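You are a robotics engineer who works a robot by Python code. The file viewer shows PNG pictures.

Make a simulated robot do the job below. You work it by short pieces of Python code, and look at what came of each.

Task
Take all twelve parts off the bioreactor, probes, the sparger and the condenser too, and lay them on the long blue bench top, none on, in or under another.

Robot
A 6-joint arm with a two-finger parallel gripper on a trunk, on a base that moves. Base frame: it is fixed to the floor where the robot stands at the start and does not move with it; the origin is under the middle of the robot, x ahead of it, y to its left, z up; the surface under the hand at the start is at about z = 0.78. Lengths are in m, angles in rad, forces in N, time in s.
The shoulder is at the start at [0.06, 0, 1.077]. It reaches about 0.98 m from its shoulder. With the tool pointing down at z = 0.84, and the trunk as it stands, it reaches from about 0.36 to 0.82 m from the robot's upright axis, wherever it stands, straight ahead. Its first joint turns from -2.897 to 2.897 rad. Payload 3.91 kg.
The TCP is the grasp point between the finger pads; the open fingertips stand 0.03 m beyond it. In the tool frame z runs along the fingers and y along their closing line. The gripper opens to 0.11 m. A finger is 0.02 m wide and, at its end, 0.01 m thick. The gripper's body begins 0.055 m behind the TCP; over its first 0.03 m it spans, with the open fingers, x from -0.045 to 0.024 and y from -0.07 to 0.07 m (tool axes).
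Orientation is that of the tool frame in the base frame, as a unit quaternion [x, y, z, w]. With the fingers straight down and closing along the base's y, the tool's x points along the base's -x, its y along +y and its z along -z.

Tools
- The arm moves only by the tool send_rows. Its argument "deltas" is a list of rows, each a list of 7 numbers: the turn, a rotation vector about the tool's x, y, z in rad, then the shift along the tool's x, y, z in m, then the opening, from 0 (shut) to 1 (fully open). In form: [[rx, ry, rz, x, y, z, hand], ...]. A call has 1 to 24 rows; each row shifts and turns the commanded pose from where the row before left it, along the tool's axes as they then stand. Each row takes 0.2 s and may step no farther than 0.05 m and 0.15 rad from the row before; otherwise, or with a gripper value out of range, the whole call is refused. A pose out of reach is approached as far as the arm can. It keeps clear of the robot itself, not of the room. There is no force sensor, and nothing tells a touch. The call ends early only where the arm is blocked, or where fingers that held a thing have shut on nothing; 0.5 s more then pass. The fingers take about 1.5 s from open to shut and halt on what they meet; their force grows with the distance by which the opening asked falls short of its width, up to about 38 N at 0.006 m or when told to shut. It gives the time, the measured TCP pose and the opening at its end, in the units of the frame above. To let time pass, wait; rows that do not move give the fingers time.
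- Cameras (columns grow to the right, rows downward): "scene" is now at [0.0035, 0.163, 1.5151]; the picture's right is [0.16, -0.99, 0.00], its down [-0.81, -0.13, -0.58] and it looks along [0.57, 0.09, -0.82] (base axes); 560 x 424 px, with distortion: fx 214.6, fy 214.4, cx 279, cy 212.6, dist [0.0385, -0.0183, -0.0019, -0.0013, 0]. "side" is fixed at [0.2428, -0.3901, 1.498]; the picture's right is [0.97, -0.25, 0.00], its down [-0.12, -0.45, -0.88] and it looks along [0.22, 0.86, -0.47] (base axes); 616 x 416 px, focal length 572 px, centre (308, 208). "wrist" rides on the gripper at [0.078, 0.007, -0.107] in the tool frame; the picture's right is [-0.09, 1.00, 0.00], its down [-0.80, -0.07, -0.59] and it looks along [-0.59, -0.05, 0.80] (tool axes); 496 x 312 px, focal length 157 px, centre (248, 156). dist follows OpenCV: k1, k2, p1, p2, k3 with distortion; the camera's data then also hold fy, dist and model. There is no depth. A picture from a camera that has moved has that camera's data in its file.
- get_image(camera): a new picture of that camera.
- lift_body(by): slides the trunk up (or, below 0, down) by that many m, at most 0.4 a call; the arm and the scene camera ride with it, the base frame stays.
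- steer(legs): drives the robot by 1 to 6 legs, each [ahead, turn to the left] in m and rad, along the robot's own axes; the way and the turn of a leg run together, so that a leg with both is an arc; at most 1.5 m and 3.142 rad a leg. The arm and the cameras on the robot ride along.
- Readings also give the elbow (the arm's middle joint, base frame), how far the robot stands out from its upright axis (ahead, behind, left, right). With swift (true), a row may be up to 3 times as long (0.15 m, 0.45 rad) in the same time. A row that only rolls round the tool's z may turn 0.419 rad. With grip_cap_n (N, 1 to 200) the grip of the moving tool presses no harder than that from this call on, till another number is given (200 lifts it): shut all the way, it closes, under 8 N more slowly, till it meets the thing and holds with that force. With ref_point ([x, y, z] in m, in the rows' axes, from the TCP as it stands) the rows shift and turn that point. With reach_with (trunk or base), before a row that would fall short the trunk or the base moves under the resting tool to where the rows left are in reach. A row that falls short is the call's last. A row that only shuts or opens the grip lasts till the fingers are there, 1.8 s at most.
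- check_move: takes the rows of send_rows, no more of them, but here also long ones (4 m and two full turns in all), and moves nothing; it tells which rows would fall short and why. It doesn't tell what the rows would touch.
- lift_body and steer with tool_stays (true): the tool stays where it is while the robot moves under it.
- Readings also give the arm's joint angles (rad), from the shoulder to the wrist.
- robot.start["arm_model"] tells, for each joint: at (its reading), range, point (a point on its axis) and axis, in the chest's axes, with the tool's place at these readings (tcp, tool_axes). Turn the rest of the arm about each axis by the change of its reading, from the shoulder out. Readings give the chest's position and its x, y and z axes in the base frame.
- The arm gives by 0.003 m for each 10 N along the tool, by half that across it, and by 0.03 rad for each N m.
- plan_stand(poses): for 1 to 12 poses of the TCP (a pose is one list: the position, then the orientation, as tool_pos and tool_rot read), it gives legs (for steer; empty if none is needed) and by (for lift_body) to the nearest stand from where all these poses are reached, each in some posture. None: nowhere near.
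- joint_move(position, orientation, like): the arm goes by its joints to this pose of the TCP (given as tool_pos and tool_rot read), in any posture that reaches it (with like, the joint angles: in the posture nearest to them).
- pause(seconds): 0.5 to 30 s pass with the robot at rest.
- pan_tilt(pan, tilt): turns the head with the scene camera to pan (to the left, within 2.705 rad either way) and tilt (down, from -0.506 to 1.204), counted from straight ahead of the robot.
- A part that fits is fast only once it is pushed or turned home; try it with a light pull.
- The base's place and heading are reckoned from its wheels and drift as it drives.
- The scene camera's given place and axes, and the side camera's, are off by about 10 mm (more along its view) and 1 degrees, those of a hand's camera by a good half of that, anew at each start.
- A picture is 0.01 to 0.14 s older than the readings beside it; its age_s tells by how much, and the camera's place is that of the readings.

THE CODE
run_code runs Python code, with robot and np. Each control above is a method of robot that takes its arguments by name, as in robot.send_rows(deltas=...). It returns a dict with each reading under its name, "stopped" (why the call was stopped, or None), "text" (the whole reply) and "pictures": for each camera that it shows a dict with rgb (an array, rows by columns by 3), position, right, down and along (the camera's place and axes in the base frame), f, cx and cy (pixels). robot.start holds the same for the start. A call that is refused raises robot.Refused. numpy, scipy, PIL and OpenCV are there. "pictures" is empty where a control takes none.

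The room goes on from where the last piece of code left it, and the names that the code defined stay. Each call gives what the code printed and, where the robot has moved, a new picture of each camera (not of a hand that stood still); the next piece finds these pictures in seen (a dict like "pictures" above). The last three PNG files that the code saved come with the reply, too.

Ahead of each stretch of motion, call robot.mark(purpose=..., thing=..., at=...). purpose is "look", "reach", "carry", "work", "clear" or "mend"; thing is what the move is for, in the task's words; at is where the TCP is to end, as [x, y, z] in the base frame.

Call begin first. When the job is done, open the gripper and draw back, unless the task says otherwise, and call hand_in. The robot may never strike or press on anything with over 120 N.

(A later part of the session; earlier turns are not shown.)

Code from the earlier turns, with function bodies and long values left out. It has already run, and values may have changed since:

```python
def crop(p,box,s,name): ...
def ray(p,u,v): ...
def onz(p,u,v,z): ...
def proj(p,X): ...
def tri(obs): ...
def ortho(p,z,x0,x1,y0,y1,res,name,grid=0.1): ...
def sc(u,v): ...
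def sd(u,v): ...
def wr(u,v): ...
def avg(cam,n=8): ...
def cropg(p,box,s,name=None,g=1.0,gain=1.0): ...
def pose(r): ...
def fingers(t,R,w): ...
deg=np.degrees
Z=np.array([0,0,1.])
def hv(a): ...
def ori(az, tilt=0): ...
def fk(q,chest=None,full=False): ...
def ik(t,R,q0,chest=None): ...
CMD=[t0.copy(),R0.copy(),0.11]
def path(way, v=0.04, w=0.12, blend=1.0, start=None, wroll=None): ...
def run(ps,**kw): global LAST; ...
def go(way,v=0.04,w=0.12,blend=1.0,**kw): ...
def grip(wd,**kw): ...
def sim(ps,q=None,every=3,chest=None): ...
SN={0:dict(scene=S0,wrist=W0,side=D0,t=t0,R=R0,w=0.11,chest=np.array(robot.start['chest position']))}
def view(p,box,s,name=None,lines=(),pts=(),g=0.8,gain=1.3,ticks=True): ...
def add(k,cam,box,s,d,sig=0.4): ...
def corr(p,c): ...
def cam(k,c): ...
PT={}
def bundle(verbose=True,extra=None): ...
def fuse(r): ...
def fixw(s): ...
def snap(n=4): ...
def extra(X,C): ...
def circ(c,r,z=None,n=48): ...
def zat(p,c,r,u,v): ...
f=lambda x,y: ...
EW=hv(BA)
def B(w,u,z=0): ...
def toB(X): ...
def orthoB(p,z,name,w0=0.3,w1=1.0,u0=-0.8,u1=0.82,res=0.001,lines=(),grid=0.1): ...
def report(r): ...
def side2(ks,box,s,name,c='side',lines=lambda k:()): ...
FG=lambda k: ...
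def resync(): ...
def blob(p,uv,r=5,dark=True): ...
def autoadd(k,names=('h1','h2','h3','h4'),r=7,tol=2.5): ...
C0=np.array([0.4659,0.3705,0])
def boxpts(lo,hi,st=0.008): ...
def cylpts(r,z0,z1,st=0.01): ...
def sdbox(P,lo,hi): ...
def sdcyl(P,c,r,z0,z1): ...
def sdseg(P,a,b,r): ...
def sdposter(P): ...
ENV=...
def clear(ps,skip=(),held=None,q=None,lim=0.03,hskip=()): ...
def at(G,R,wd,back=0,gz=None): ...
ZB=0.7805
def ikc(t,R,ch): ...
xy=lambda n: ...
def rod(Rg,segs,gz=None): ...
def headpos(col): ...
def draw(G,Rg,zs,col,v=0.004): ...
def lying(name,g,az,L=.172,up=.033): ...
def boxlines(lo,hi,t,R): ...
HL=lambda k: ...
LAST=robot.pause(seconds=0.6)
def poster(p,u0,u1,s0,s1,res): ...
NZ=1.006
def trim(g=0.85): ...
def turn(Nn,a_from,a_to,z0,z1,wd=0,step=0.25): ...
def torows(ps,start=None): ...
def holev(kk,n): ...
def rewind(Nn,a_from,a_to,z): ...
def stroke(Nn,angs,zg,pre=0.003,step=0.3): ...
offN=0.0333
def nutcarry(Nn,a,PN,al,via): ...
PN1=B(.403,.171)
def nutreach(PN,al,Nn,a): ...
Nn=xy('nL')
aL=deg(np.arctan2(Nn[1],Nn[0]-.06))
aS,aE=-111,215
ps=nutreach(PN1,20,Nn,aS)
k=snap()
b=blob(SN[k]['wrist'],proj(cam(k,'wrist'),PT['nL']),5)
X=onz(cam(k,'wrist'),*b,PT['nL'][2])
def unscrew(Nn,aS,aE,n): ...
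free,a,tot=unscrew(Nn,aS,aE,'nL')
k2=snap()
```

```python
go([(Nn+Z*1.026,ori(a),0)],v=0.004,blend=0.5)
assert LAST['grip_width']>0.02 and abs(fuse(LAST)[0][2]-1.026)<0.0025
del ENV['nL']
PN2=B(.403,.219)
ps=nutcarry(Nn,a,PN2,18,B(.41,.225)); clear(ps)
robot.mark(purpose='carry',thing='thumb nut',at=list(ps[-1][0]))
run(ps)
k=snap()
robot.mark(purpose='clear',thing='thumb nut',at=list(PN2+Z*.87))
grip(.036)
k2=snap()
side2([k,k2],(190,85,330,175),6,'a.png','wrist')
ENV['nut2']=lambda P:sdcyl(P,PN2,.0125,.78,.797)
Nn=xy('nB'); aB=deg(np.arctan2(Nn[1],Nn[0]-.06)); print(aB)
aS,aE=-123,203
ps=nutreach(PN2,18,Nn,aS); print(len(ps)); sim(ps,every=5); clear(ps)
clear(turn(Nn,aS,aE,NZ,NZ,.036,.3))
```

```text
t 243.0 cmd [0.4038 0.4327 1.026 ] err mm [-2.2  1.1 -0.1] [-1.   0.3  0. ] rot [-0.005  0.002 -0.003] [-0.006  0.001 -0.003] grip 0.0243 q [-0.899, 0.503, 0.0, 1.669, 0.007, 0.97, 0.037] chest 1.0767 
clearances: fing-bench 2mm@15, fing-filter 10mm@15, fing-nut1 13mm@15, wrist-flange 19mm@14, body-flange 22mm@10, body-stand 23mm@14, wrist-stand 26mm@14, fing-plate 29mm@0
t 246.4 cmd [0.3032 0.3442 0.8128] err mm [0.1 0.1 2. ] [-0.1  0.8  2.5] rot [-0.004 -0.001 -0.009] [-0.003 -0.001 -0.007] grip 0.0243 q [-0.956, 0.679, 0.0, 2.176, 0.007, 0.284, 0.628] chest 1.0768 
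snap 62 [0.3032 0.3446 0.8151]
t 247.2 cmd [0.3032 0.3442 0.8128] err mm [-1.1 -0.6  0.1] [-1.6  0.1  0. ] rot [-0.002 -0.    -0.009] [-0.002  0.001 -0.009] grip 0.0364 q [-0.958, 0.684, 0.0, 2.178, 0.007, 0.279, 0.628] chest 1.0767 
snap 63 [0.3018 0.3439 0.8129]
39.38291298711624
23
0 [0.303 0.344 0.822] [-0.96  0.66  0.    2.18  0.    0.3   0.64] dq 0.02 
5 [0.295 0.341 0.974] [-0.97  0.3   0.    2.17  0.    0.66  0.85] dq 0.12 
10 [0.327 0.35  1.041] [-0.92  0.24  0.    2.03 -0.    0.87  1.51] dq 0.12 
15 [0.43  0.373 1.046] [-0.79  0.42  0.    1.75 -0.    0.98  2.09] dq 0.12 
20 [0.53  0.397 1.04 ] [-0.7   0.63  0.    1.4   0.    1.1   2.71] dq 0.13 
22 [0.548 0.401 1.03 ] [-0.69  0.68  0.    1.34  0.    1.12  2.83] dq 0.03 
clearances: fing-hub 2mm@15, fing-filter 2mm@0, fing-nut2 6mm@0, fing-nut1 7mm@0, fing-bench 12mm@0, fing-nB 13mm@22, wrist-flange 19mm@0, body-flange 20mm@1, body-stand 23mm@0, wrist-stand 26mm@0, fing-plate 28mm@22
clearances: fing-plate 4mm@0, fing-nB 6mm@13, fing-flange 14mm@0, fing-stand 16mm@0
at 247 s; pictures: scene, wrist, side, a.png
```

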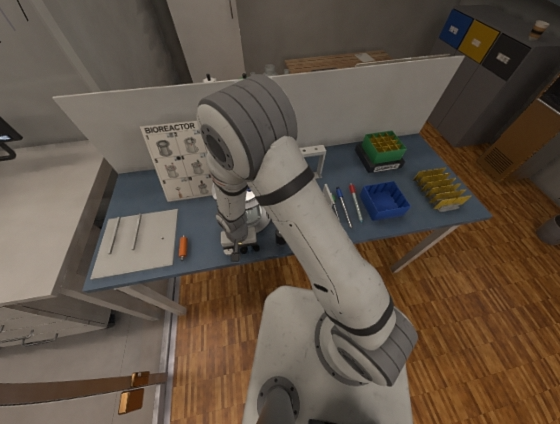

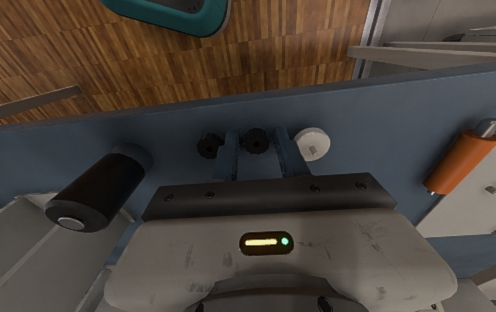

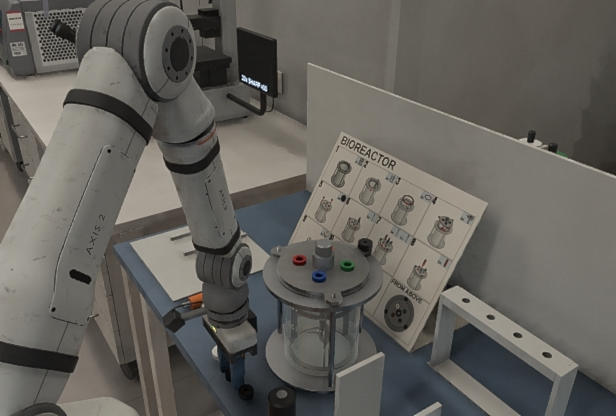

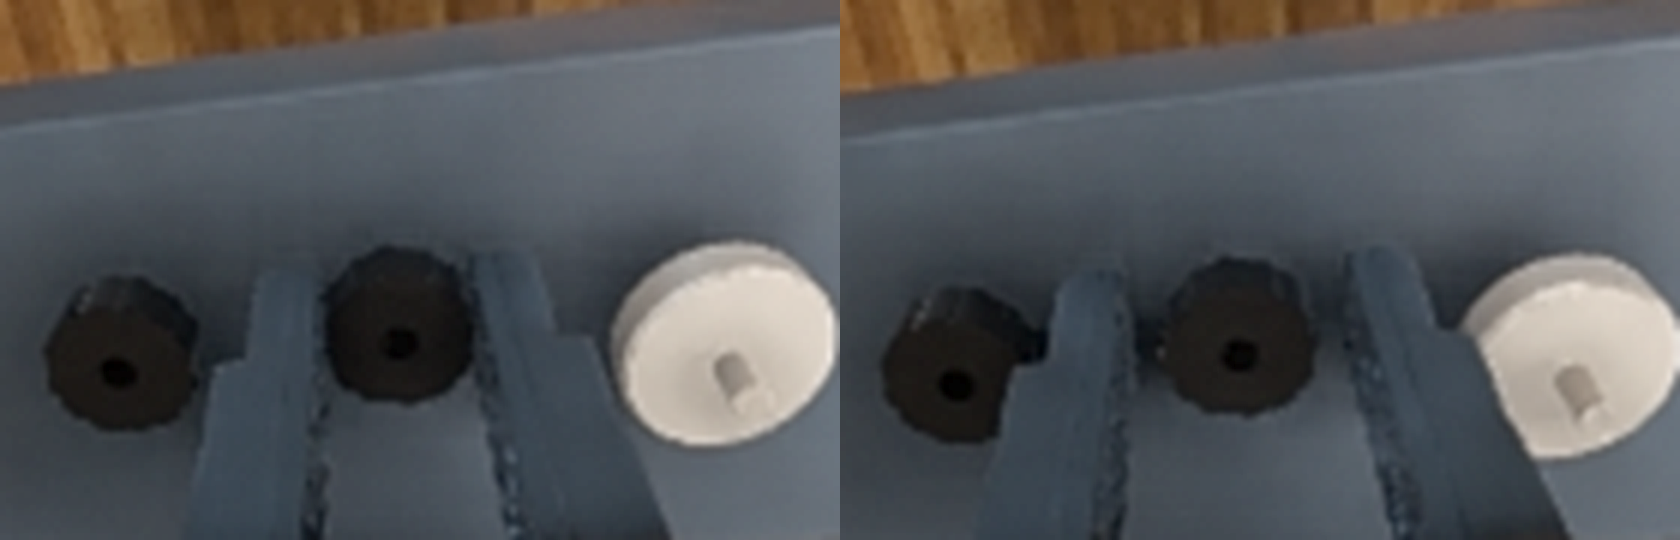

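```python
ps=path([(PN2+Z*.85,ori(18),.036),(PN2-EW*.012+Z*.885,ori(18),.036),(PN2-EW*.012+Z*.95,ori(18),.036),(PN2+EW*.005+Z*1.05,ori(-22),.036),(B(.54,.2,1.08),ori(-65),.036),(B(.63,.19,1.072),ori(-105),.036),(Nn+Z*1.03,ori(aS),.036)],w=0.148)
print(len(ps)); clear(ps)
robot.mark(purpose='reach',thing='thumb nut',at=list(Nn+Z*NZ))
run(ps); trim(0.7)
go([(Nn+Z*(NZ+.0005),ori(aS),.036)],v=0.012,blend=0.5)
k=snap()
view(cam(k,'wrist'),(210,85,310,175),8,'c.png',FG(k)+[circ(PT['nB'],.0125)])
b=blob(SN[k]['wrist'],proj(cam(k,'wrist'),PT['nB']),5); X=onz(cam(k,'wrist'),*b,PT['nB'][2]); print('nut in tool',SN[k]['R'].T@(X-SN[k]['t']))
assert np.linalg.norm((X-SN[k]['t'])[:2])<0.003
free,a,tot=unscrew(Nn,aS,aE,'nB')
k2=snap()
side2([k,k2],(210,85,310,175),8,'a.png','wrist')
side2([k,k2],(330,200,400,270),10,'b.png')
```

```text
23
clearances: fing-filter 2mm@0, fing-nut2 6mm@0, fing-nut1 7mm@0, fing-bench 12mm@0, fing-nB 13mm@22, wrist-flange 19mm@0, body-flange 19mm@1, body-stand 23mm@0, wrist-stand 26mm@0, fing-plate 28mm@22
t 252.3 cmd [0.548  0.4006 1.03  ] err mm [-1.   1.   0.5] [-1.   0.5  0.4] rot [ 0.002 -0.004 -0.001] [ 0.001 -0.002 -0.003] grip 0.0364 q [-0.689, 0.684, 0.0, 1.339, 0.0, 1.121, 2.833] chest 1.0767 
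t 253.4 cmd [0.548  0.4006 1.0065] err mm [-0.1  0.  -0.2] [ 0.3 -0.9 -0.2] rot [ 0.001 -0.002 -0.004] [ 0.001 -0.003 -0.004] grip 0.0364 q [-0.686, 0.709, 0.0, 1.363, 0.0, 1.073, 2.829] chest 1.0767 
snap 64 [0.5481 0.4002 1.0063]
nut in tool [ 0.0011 -0.0004  0.019 ]
t 254.8 cmd [0.548  0.4006 1.0065] err mm [-0.2  0.4 -0.4] [-0.5  0.6  0.4] rot [ 0.002 -0.004 -0.004] [ 0.003 -0.003 -0.005] grip 0.0247 q [-0.688, 0.709, 0.0, 1.361, 0.002, 1.075, 2.829] chest 1.0767 
t 259.1 cmd [0.548  0.4006 1.0109] err mm [-0.7  1.3 -1.9] [-0.1 -0.  -2.2] rot [ 0.002 -0.008 -0.009] [ 0.002 -0.008 -0.008] grip 0.0246 q [-0.686, 0.709, 0.0, 1.356, 0.005, 1.084, -2.868] chest 1.0767 
   at 203 lag mm -2.0
t 263.4 cmd [0.548  0.4006 1.0074] err mm [ 1.7 -0.2 -0.3] [0.7 0.1 0.6] rot [ 0.005 -0.002  0.002] [ 0.003 -0.001  0.002] grip 0.0337 q [-0.686, 0.709, 0.0, 1.358, 0.003, 1.077, 2.833] chest 1.0767 
t 265.1 cmd [0.548  0.4006 1.0074] err mm [0.5 0.  2.2] [ 0.5 -0.3  2.5] rot [ 0.001 -0.002 -0.004] [ 0.002  0.    -0.003] grip 0.0235 q [-0.686, 0.705, 0.0, 1.36, 0.002, 1.077, 2.829] chest 1.0768 
t 269.3 cmd [0.548  0.4006 1.0118] err mm [ 0.2  0.5 -1.7] [-0.6 -0.5 -2. ] rot [-0.004 -0.003 -0.007] [-0.003 -0.005 -0.007] grip 0.0235 q [-0.688, 0.705, 0.0, 1.36, -0.002, 1.082, -2.861] chest 1.0767 
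   at 203 lag mm -3.1
t 273.5 cmd [0.548  0.4006 1.0083] err mm [ 0.4 -0.4  0.1] [-0.3  0.7 -0.3] rot [ 0.003 -0.001  0.   ] [ 0.003 -0.004  0.002] grip 0.0345 q [-0.688, 0.709, 0.0, 1.358, 0.002, 1.079, 2.836] chest 1.0767 
t 274.4 cmd [0.548  0.4006 1.0083] err mm [ 0.8 -0.5 -0.1] [ 0.2  0.7 -0.3] rot [ 0.001 -0.002 -0.004] [ 0.001 -0.002 -0.006] grip 0.0243 q [-0.688, 0.709, 0.0, 1.358, 0.0, 1.077, 2.829] chest 1.0767 
t 278.7 cmd [0.548  0.4006 1.0127] err mm [-0.5 -0.8 -2.8] [-0.1  0.8 -1.8] rot [-0.003 -0.005 -0.007] [-0.003 -0.005 -0.009] grip 0.0233 q [-0.689, 0.707, 0.0, 1.353, -0.002, 1.087, -2.862] chest 1.0767 
   at 203 lag mm -2.1
t 283.1 cmd [0.548  0.4006 1.0092] err mm [ 0.  -0.2 -0.3] [ 0.5 -0.3  0.6] rot [ 0.002  0.001 -0.001] [ 0.002  0.    -0.003] grip 0.0344 q [-0.686, 0.705, 0.0, 1.36, 0.002, 1.077, 2.829] chest 1.0767 
t 284.0 cmd [0.548  0.4006 1.0092] err mm [-0.1 -0.6 -1.8] [ 0.2 -0.5  0.3] rot [ 0.003 -0.001 -0.004] [ 0.002 -0.001 -0.003] grip 0.0246 q [-0.686, 0.705, 0.0, 1.361, 0.002, 1.077, 2.829] chest 1.0767 
t 288.2 cmd [0.548  0.4006 1.0136] err mm [ 0.4  0.3 -3.3] [-0.9  0.3 -3.9] rot [-0.002 -0.011 -0.009] [-0.002 -0.011 -0.01 ] grip 0.0243 q [-0.688, 0.709, 0.0, 1.353, 0.002, 1.091, -2.866] chest 1.0767 
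   at 203 lag mm -3.3
t 292.5 cmd [0.548  0.4006 1.0101] err mm [0.6 0.5 0.7] [-0.1  0.4  1.1] rot [ 0.    -0.004  0.   ] [ 0.001 -0.003  0.001] grip 0.0339 q [-0.688, 0.705, 0.0, 1.356, 0.0, 1.084, 2.836] chest 1.0767 
t 293.4 cmd [0.548  0.4006 1.0101] err mm [0.8 0.4 0.3] [0.2 0.7 1.1] rot [ 0.001 -0.002 -0.004] [ 0.    -0.001 -0.006] grip 0.0252 q [-0.688, 0.705, 0.0, 1.356, 0.0, 1.082, 2.829] chest 1.0767 
t 296.2 cmd [0.548  0.4006 1.0141] err mm [ 0.1 -0.3 -0.4] [0.1 0.6 0.4] rot [ 0.001 -0.002 -0.002] [-0.    -0.002 -0.002] grip 0.0252 q [-0.688, 0.7, 0.0, 1.356, 0.0, 1.084, 0.04] chest 1.0768 
   at 37 lag mm -0.8
True 37 1464
snap 65 [0.5481 0.4007 1.0141]
at 296 s; pictures: scene, wrist, side, c.png, a.png, b.png
```

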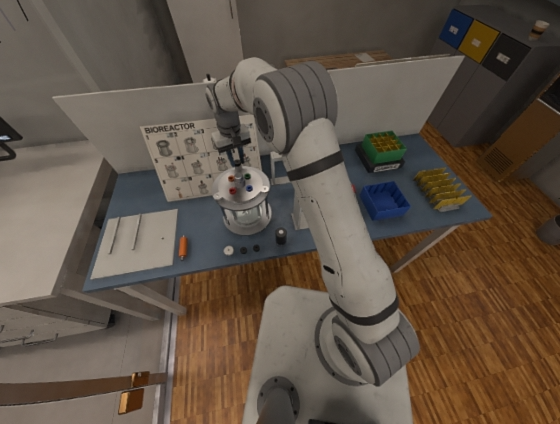

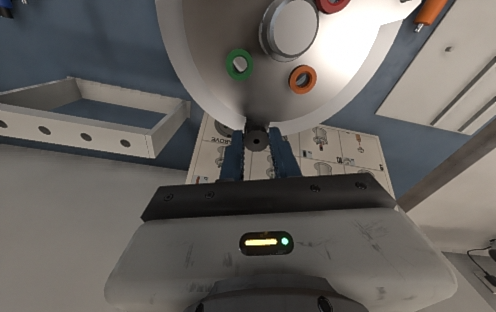

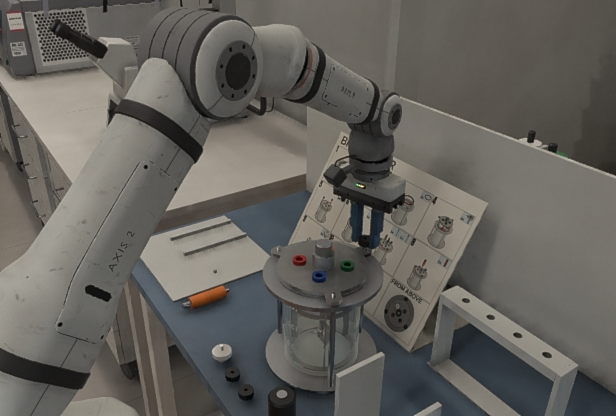

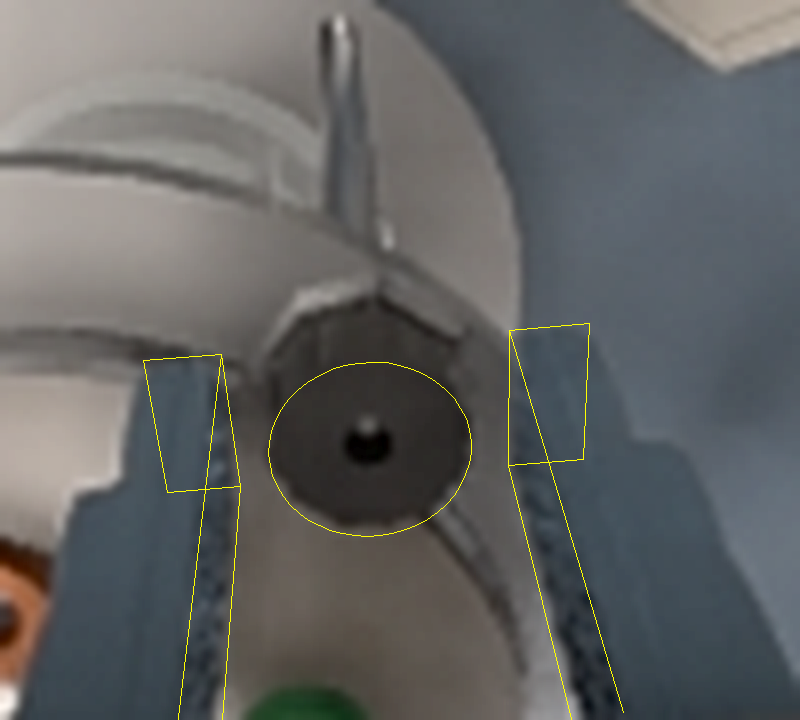

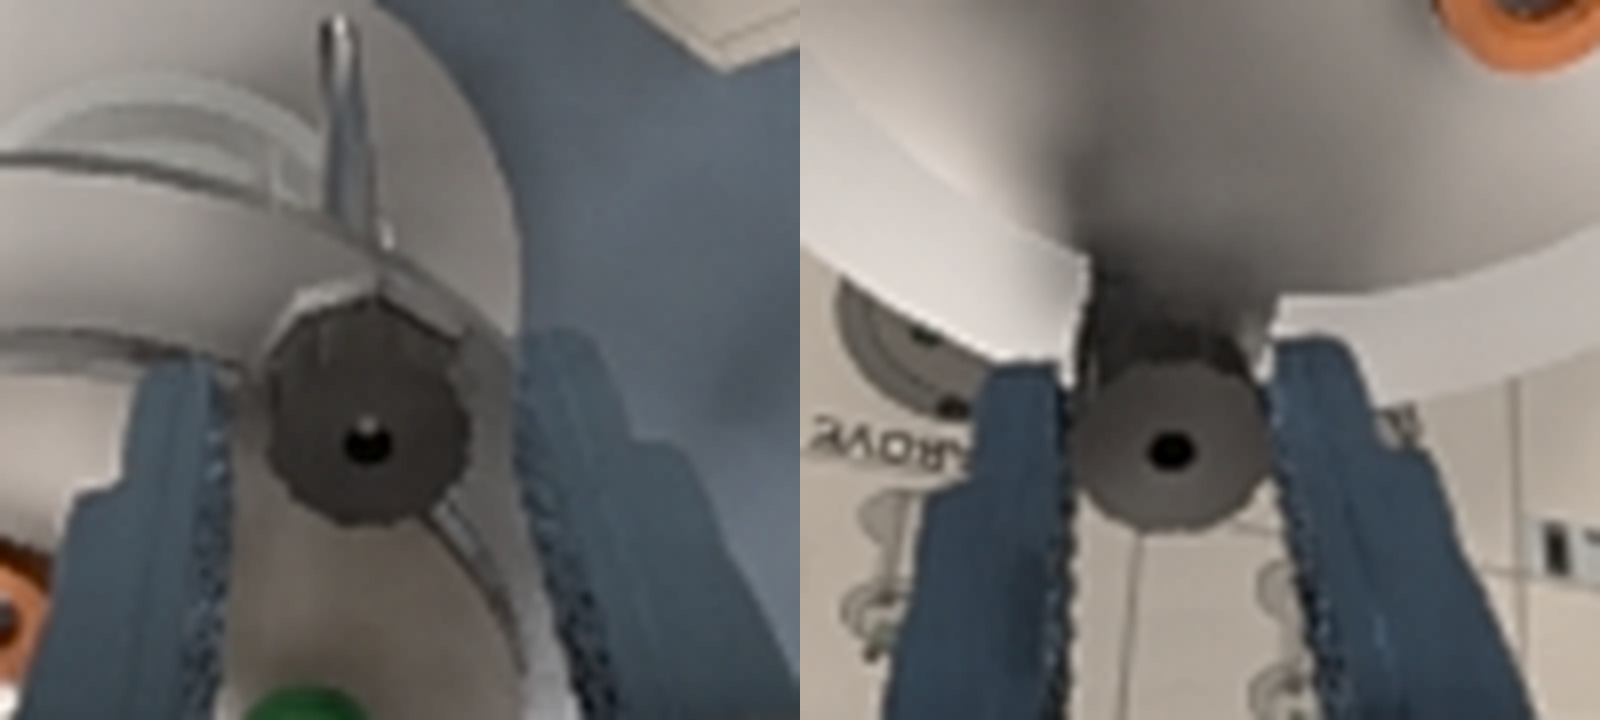

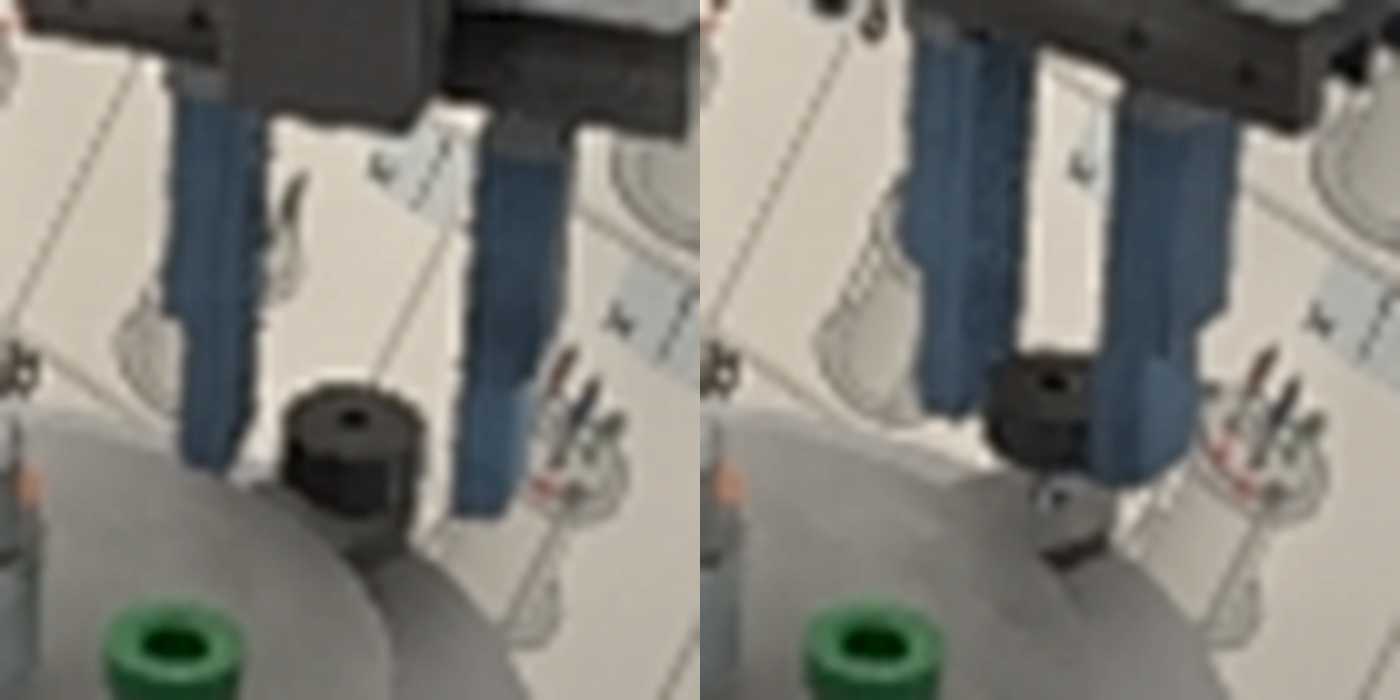

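```python
import inspect
k=snap(); print(k)
orthoB(cam(k,'scene'),ZB,'o1.png',res=0.0012)
view(cam(k,'side'),(0,0,616,416),2,'o2.png')
view(cam(k,'wrist'),(0,0,496,312),2.5,'o3.png')
print(offN, LAST['text'])
```

```text
snap 66 [0.5481 0.4007 1.0141]
66
0.0333 time: 296.2
tool_pos: [0.5481, 0.4003, 1.0137]
tool_rot: [-0.318, 0.948, 0.0, 0.001]
grip_width: 0.0252
joint angles: [-0.688, 0.7, 0.0, 1.356, 0.0, 1.084, 0.04]
elbow: [0.2839, 0.1824, 1.3572]
joints allow a turn about the tool's z of: [2.967, -2.967]
trunk travel left (down, up): [-0.502, 0.108]
robot x, y, heading: [0.006, 0.003, -0.003]
stands out: [0.605, 0.26, 0.46, 0.263]
chest position: [0.0008, 0.0004, 1.0768]
chest axes: [[1.0, 0.0, -0.0001], [0.0, 1.0, -0.0001], [0.0001, 0.0001, 1.0]]
head pan, tilt: [0.161, 0.958]
at 296 s; pictures: o1.png, o2.png, o3.png
```

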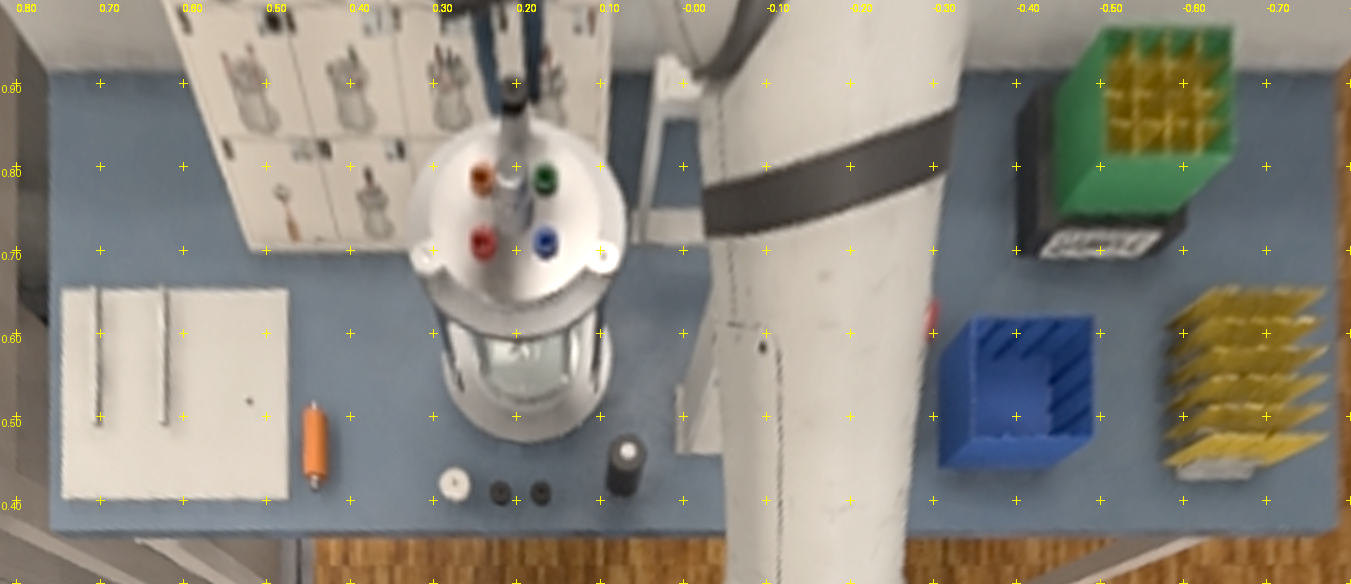

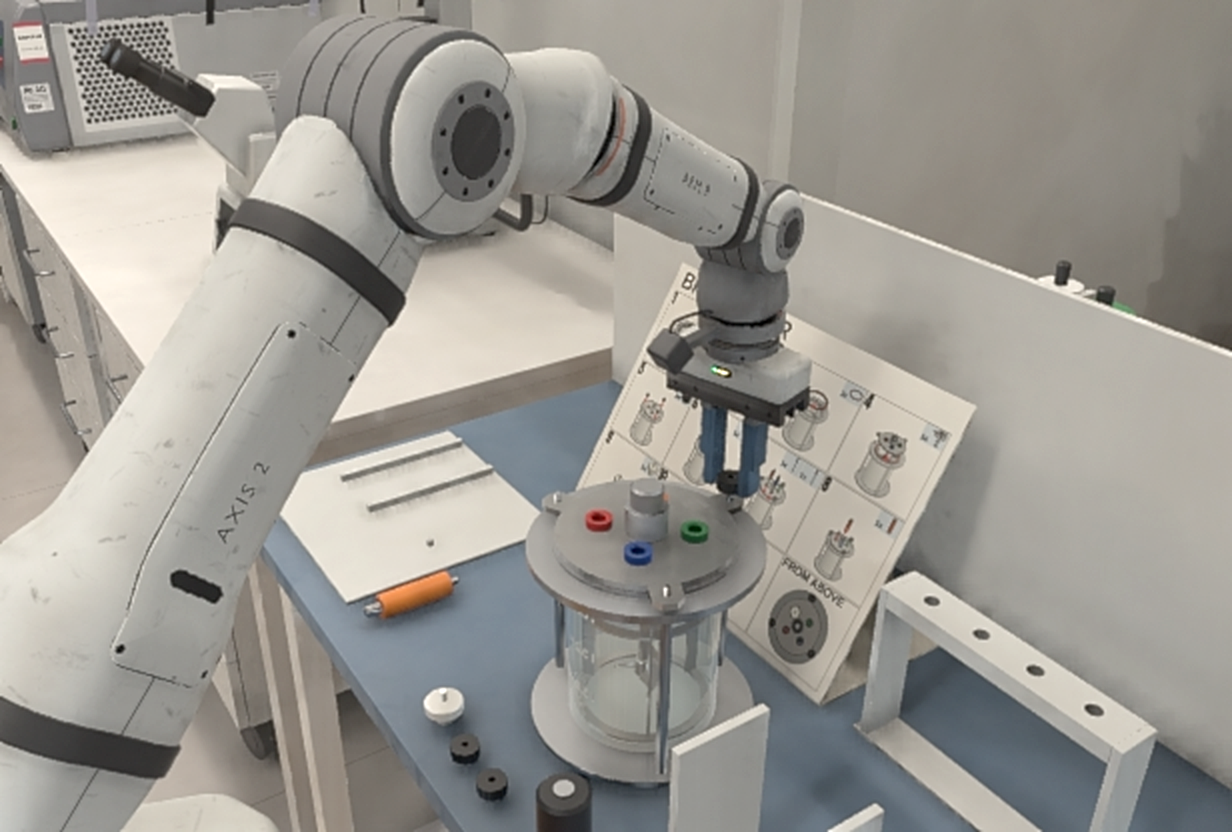

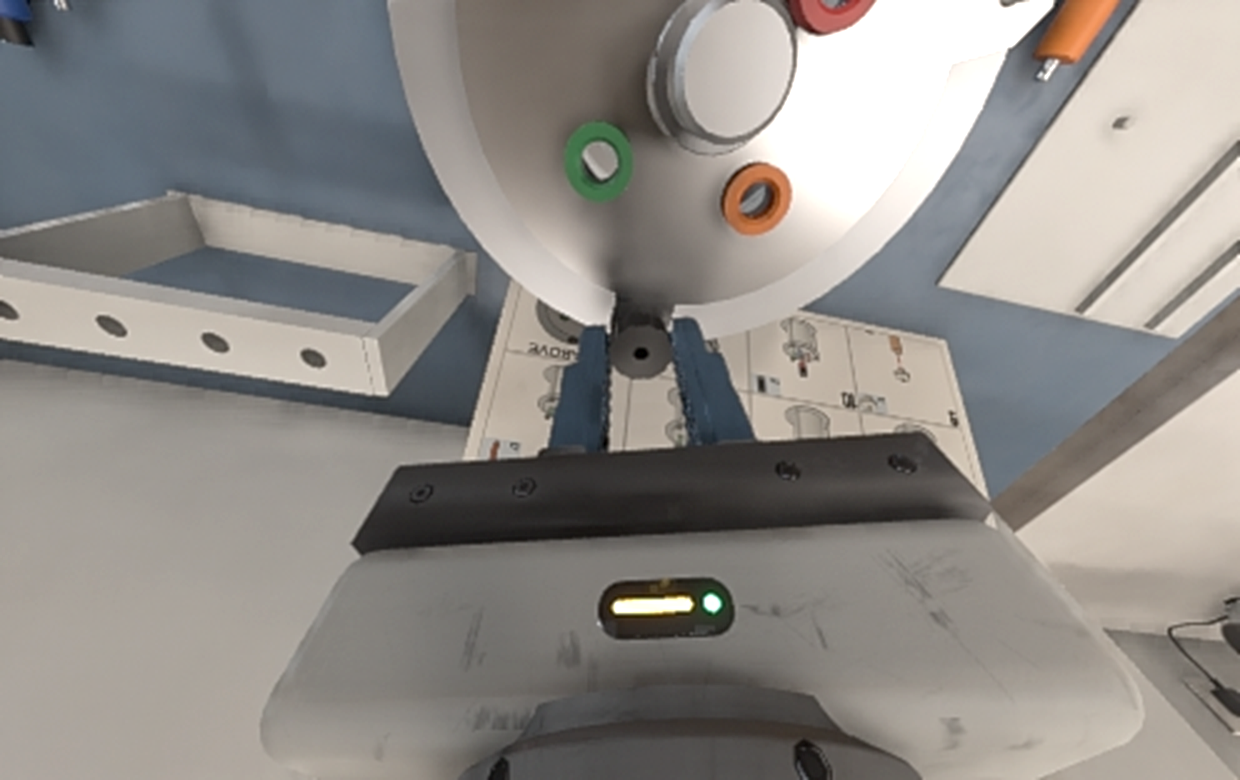

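```python
PN=B(0.40,0.33,0); al=20
p1=path([(Nn+Z*1.026,ori(a),0)],v=0.004,blend=0.5)
envnB=ENV.pop('nB')
p2=path([(B(0.635,0.21,1.048),ori(35),0),(B(0.55,0.30,1.04),ori(30),0),(B(0.44,0.335,0.97),ori(23),0),(PN+Z*.87,ori(al),0),(PN+Z*(ZB+offN+.012),ori(al),0)],w=0.148,start=p1[-1])
p3=path([(PN+Z*(ZB+offN-.001),ori(al),0)],v=0.005,blend=0.5,start=p2[-1])
heldn=cylpts(0.0125,0.018,0.0333)
clear(p1+p2+p3,held=heldn); sim(p1+p2+p3); print(len(p1),len(p2),len(p3))
```

```text
clearances: held-bench -1mm@21, fing-bench 2mm@21, held-plate 11mm@0, fing-plate 14mm@0, fing-filter 15mm@20, held-flange 21mm@0, held-stand 23mm@0, fing-flange 24mm@0, fing-stand 26mm@0, held-filter 29mm@20
0 [0.548 0.401 1.016] [-0.69  0.7   0.    1.36  0.    1.09  0.04] dq 0.00 
3 [0.548 0.401 1.026] [-0.69  0.69  0.    1.35  0.    1.11  0.04] dq 0.00 
6 [0.49  0.433 1.045] [-0.79  0.61  0.    1.42  0.    1.11  0.21] dq 0.08 
9 [0.391 0.469 1.026] [-0.96  0.55  0.    1.59  0.    1.    0.46] dq 0.08 
12 [0.301 0.464 0.964] [-1.09  0.53  0.    1.83  0.    0.79  0.69] dq 0.08 
15 [0.264 0.448 0.863] [-1.14  0.66  0.    1.96  0.    0.52  0.79] dq 0.09 
18 [0.262 0.447 0.824] [-1.15  0.74  0.    1.96  0.    0.44  0.8 ] dq 0.00 
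21 [0.262 0.447 0.813] [-1.15  0.76  0.    1.95  0.    0.42  0.8 ] dq 0.00 
4 14 4
at 296 s; pictures: none, as the robot has not moved
```

```python
robot.mark(purpose='carry',thing='third thumb nut',at=[float(x) for x in p3[-1][0]])
run(p1+p2+p3)
k=snap()
view(cam(k,'wrist'),(150,60,370,220),4,'o1.png')
view(cam(k,'side'),(150,260,330,416),5,'o2.png')
```

```text
t 300.8 cmd [0.2622 0.4474 0.8128] err mm [ 1.8 -0.3  2.7] [1.6 0.2 3.7] rot [-0.004 -0.003 -0.005] [-0.005 -0.003 -0.005] grip 0.0252 q [-1.143, 0.757, 0.0, 1.955, 0.002, 0.424, 0.787] chest 1.0772 
snap 67 [0.2639 0.4473 0.816 ]
at 301 s; pictures: scene, wrist, side, o1.png, o2.png
```

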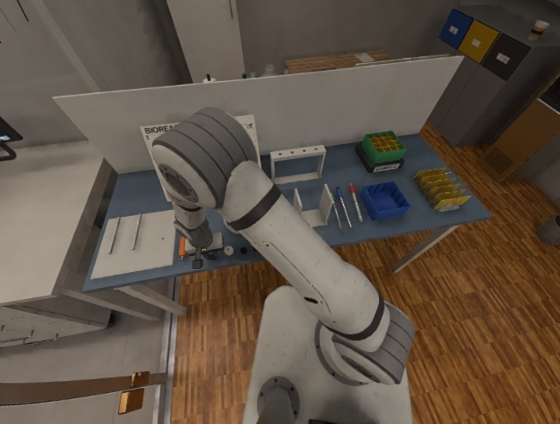

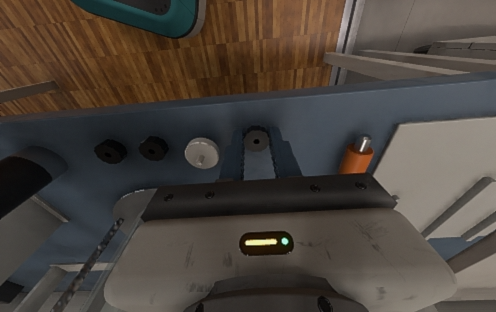

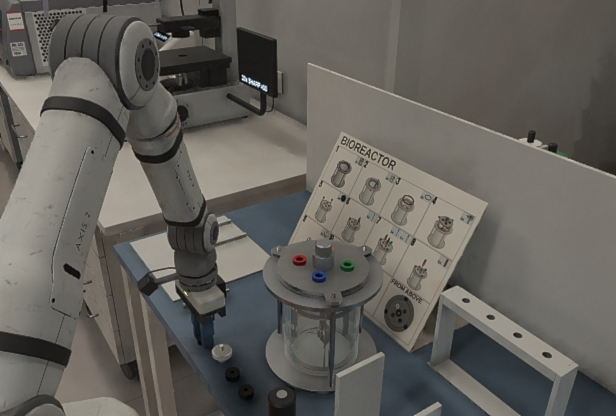

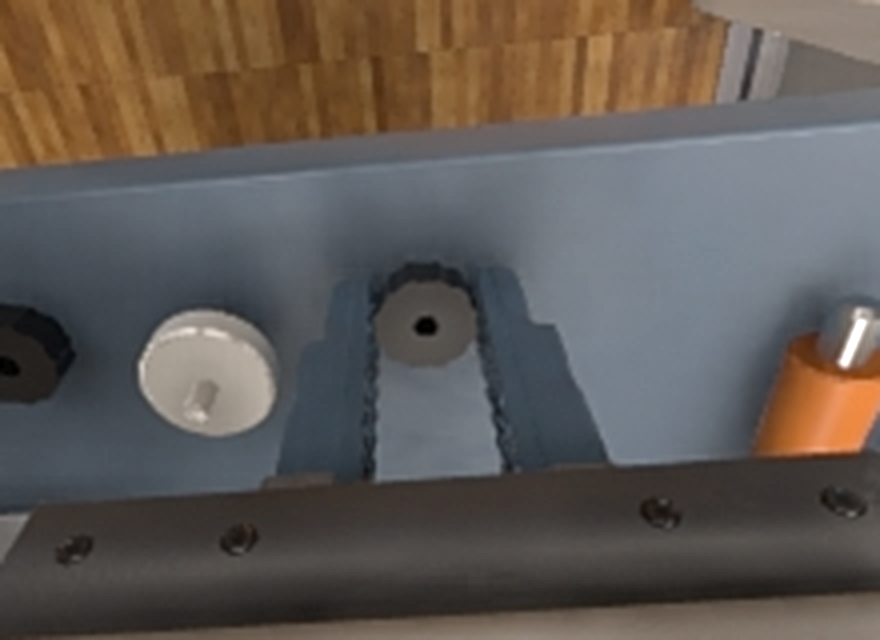

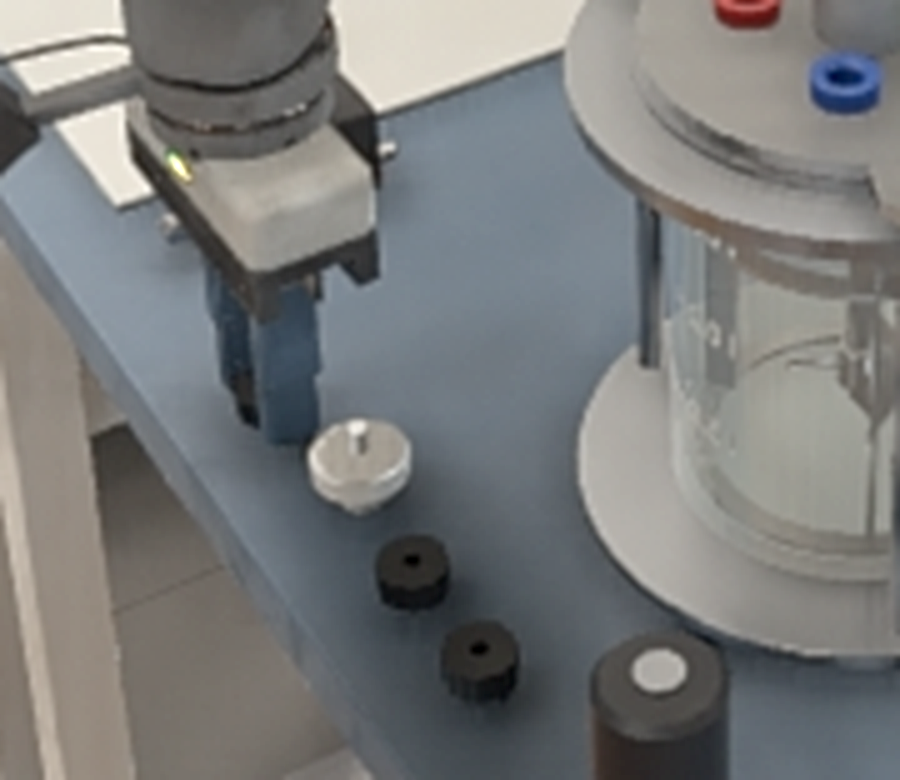

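```python
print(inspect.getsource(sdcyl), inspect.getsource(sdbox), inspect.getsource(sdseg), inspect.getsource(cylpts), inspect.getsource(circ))
PN3=np.array([0.2639,0.4473,0])
print(C0)
Rg=ori(77,55); Gp=np.array([C0[0],C0[1],0.991])
st=(CMD[0],CMD[1],0.036)
pre=at(Gp+Z*0.012,Rg,0.05,back=0.03)
pa=path([(CMD[0]+Z*0.05,ori(20),0.036),(B(0.395,0.32,0.96),ori(24,3),0.04),(B(0.41,0.25,1.045),ori(45,22),0.05),(at(Gp+Z*0.02,Rg,0.05,back=0.07)[0],ori(72,50),0.05),pre],start=st,w=0.14)
clear(pa); qq=sim(pa,every=2); print(len(pa))
pb=path([at(Gp,Rg,0.044)],start=pa[-1],v=0.012); clear(pb,q=qq)
```

```text
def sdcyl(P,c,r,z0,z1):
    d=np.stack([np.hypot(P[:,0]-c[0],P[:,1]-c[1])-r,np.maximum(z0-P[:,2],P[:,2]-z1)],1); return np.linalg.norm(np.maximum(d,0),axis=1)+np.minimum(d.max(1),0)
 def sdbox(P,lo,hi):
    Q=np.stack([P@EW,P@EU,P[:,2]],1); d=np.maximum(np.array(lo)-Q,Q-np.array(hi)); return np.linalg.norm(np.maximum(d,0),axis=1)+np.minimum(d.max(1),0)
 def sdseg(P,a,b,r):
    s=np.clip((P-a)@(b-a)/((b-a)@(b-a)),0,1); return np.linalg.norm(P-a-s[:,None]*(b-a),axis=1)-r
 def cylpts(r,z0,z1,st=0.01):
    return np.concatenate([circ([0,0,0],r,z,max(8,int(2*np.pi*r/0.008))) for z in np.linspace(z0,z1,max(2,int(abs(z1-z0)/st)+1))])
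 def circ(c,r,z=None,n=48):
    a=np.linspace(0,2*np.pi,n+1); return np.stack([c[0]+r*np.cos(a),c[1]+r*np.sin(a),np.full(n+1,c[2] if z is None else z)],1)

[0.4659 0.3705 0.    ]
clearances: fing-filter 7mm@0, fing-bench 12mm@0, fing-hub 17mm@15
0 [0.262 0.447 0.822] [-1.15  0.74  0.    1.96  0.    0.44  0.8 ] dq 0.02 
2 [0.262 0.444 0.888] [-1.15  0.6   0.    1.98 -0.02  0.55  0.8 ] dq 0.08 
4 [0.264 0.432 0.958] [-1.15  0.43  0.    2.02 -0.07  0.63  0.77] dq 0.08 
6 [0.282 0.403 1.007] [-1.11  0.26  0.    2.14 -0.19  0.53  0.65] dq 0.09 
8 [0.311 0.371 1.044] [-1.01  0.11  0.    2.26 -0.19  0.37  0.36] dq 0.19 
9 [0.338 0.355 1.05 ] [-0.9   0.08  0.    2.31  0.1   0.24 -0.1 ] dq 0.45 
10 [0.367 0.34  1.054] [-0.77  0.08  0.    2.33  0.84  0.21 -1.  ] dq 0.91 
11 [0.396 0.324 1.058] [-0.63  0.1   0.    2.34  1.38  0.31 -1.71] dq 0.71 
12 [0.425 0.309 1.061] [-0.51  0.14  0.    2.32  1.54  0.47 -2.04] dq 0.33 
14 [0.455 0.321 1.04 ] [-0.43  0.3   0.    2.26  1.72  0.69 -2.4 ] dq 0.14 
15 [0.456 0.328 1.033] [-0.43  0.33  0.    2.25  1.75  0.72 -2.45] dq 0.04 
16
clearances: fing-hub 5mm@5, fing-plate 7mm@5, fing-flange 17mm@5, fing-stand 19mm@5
at 301 s; pictures: none, as the robot has not moved
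```

```python
q0=np.array(LAST['joint angles'])
qa,e=ik(B(0.40,0.325,0.90),ori(20),q0)
qb=qq.copy()
way=[(CMD[0]+Z*0.05,ori(20),0.036)]
posw=[B(0.398,0.32,0.96),B(0.40,0.28,1.03),B(0.425,0.21,1.062),B(0.48,0.14,1.064)]
for s,pw in zip([0.15,0.35,0.58,0.82],posw):
    t,R=fk(qa+(qb-qa)*s)[:2]; print(toB(t)); way.append((pw,R,0.036+s*0.014))
way.append(pre)
pa=path(way,start=st,w=0.14)
clear(pa); qq=sim(pa,every=1); print(len(pa))
pb=path([at(Gp,Rg,0.044)],start=pa[-1],v=0.012); q2=sim(pb,q=qq)
pc=path([at(Gp+Z*0.17,Rg,0.034)],start=pb[-1],v=0.02); q3=sim(pc,q=q2)
```

```text
[0.4043 0.301  0.9105]
[0.418  0.2778 0.9309]
[0.4506 0.2511 0.9625]
[0.5008 0.2059 1.0021]
clearances: fing-filter 7mm@0, fing-bench 12mm@0, fing-hub 17mm@15
0 [0.262 0.447 0.823] [-1.15  0.74  0.    1.96  0.    0.44  0.8 ] dq 0.02 
1 [0.262 0.447 0.852] [-1.14  0.68  0.    1.96  0.02  0.49  0.77] dq 0.06 
2 [0.263 0.444 0.89 ] [-1.13  0.6   0.    1.97  0.08  0.57  0.66] dq 0.11 
3 [0.263 0.44  0.929] [-1.1   0.52  0.    1.98  0.17  0.65  0.5 ] dq 0.16 
4 [0.266 0.432 0.965] [-1.05  0.44  0.    1.99  0.26  0.71  0.32] dq 0.18 
5 [0.272 0.418 0.997] [-0.99  0.36  0.    2.02  0.37  0.75  0.1 ] dq 0.22 
6 [0.281 0.401 1.023] [-0.92  0.29  0.    2.06  0.47  0.79 -0.13] dq 0.23 
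7 [0.295 0.382 1.04 ] [-0.84  0.24  0.    2.1   0.58  0.8  -0.37] dq 0.24 
8 [0.312 0.362 1.052] [-0.75  0.2   0.    2.14  0.7   0.8  -0.63] dq 0.26 
9 [0.33  0.343 1.06 ] [-0.66  0.17  0.    2.18  0.8   0.81 -0.88] dq 0.25 
10 [0.352 0.328 1.063] [-0.58  0.16  0.    2.2   0.91  0.8  -1.13] dq 0.24 
11 [0.375 0.314 1.063] [-0.5   0.17  0.    2.23  1.04  0.79 -1.38] dq 0.26 
12 [0.397 0.304 1.062] [-0.43  0.19  0.    2.24  1.17  0.8  -1.64] dq 0.25 
13 [0.417 0.306 1.055] [-0.41  0.22  0.    2.25  1.32  0.77 -1.88] dq 0.25 
14 [0.437 0.317 1.044] [-0.42  0.27  0.    2.25  1.53  0.72 -2.16] dq 0.27 
15 [0.451 0.325 1.036] [-0.43  0.31  0.    2.25  1.69  0.72 -2.37] dq 0.22 
16 [0.456 0.328 1.033] [-0.43  0.33  0.    2.25  1.75  0.72 -2.45] dq 0.07 
17
0 [0.456 0.33  1.032] [-0.43  0.33  0.    2.25  1.76  0.72 -2.45] dq 0.01 
3 [0.46  0.346 1.011] [-0.47  0.4   0.    2.23  1.84  0.71 -2.52] dq 0.03 
5 [0.462 0.352 1.004] [-0.48  0.42  0.    2.22  1.86  0.71 -2.54] dq 0.01 
0 [0.462 0.352 1.009] [-0.48  0.41  0.    2.21  1.85  0.71 -2.52] dq 0.02 
3 [0.462 0.352 1.061] [-0.48  0.3   0.    2.19  1.68  0.68 -2.31] dq 0.08 
6 [0.462 0.352 1.118] [-0.48  0.2   0.    2.13  1.49  0.68 -2.06] dq 0.08 
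9 [0.462 0.352 1.169] [-0.48  0.12  0.    2.07  1.32  0.7  -1.84] dq 0.06 
10 [0.462 0.352 1.174] [-0.48  0.12  0.    2.06  1.3   0.7  -1.82] dq 0.02
at 301 s; pictures: none, as the robot has not moved
```

```python
robot.mark(purpose='clear',thing='third thumb nut',at=[float(x) for x in CMD[0]])
grip(0.033)
ENV['nut3']=lambda P,c=PN3: sdcyl(P,c,0.0128,ZB,ZB+0.016)
way[0]=(way[0][0],way[0][1],0.033)
pa=path(way,w=0.14)
robot.mark(purpose='reach',thing='head plate',at=[float(x) for x in at(Gp,Rg,0)[0]])
run(pa,grip_cap_n=200)
k=snap()
L=[circ(C0,0.014,1.013),circ(C0,0.017,0.996),circ(C0,0.017,0.972),circ(C0,0.076,0.972)]+[circ(C0+0.04*hv(x),0.0095,0.979) for x in (65,155,245,335)]
view(cam(k,'wrist'),(130,20,390,220),4,'o1.png',lines=L)
view(cam(k,'side'),(240,180,420,340),5,'o2.png',lines=L)
```

```text
t 301.6 cmd [0.2622 0.4474 0.8128] err mm [ 0.5 -0.5 -0.7] [ 1.4 -0.3  0.9] rot [-0.004 -0.001 -0.005] [-0.004 -0.003 -0.005] grip 0.0329 q [-1.143, 0.763, 0.0, 1.955, 0.002, 0.419, 0.787] chest 1.0773 
t 305.4 cmd [0.4561 0.3282 1.0334] err mm [-0.4  0.4 -1.4] [-1.2  0.4 -0.2] rot [-0.003  0.003 -0.003] [-0.002  0.004 -0.002] grip 0.049 q [-0.433, 0.328, 0.0, 2.25, 1.745, 0.717, -2.442] chest 1.0773 
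snap 68 [0.4553 0.3286 1.0326]
at 305 s; pictures: scene, wrist, side, o1.png, o2.png
```

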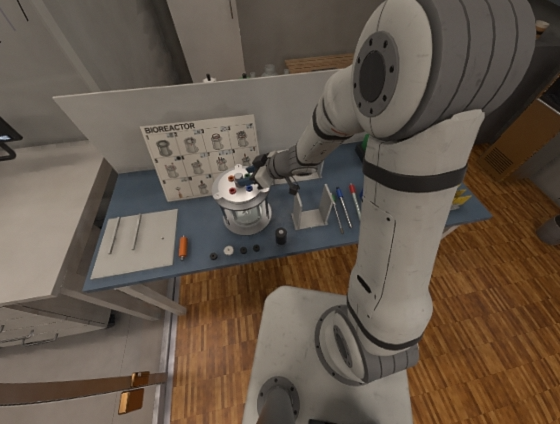

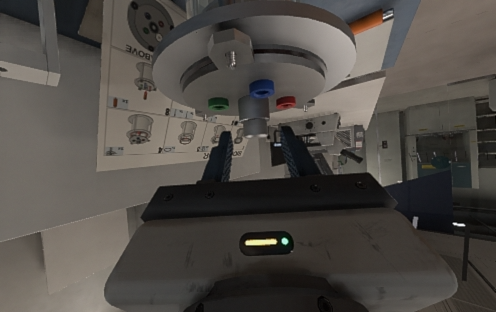

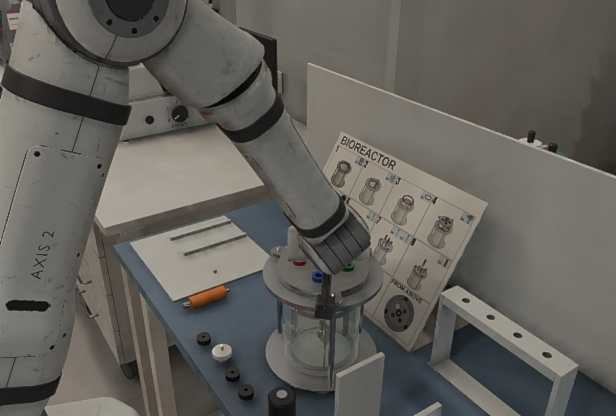

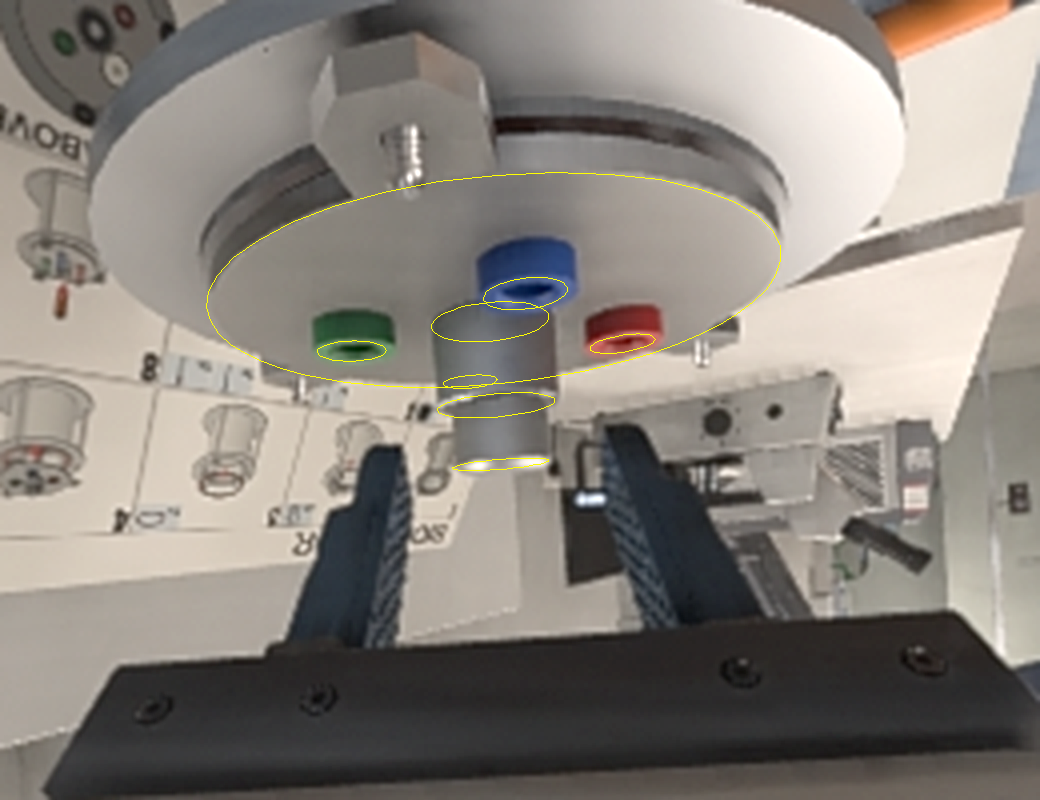

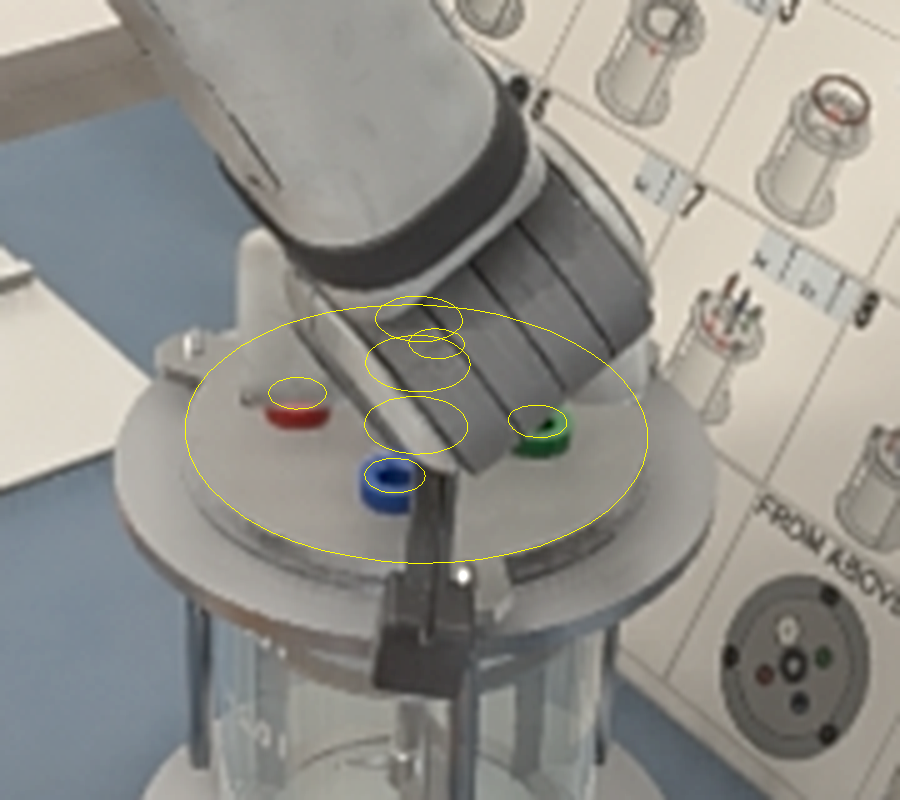

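```python
Gp=np.array([C0[0],C0[1],0.992])+np.array([0.0004,-0.0002,0])
go([at(Gp,Rg,0.046)],v=0.015)
grip(0)
k=snap(); kg=k
view(cam(k,'wrist'),(150,20,370,200),4,'o1.png',lines=L)
```

```text
t 306.7 cmd [0.4621 0.3519 1.0052] err mm [-1.2  1.1 -1.1] [-1.2  0.4 -1.2] rot [-0.004  0.001 -0.003] [-0.002  0.005 -0.002] grip 0.0461 q [-0.48, 0.419, 0.0, 2.215, 1.854, 0.705, -2.534] chest 1.0773 
t 307.9 cmd [0.4621 0.3519 1.0052] err mm [ 0.   0.2 -1.7] [-0.6 -0.1  0.2] rot [-0.004  0.001 -0.003] [-0.001  0.002 -0.003] grip 0.0352 q [-0.478, 0.417, 0.0, 2.215, 1.854, 0.707, -2.534] chest 1.0773 
snap 69 [0.4618 0.352  1.0044]
at 308 s; pictures: scene, wrist, side, o1.png
```

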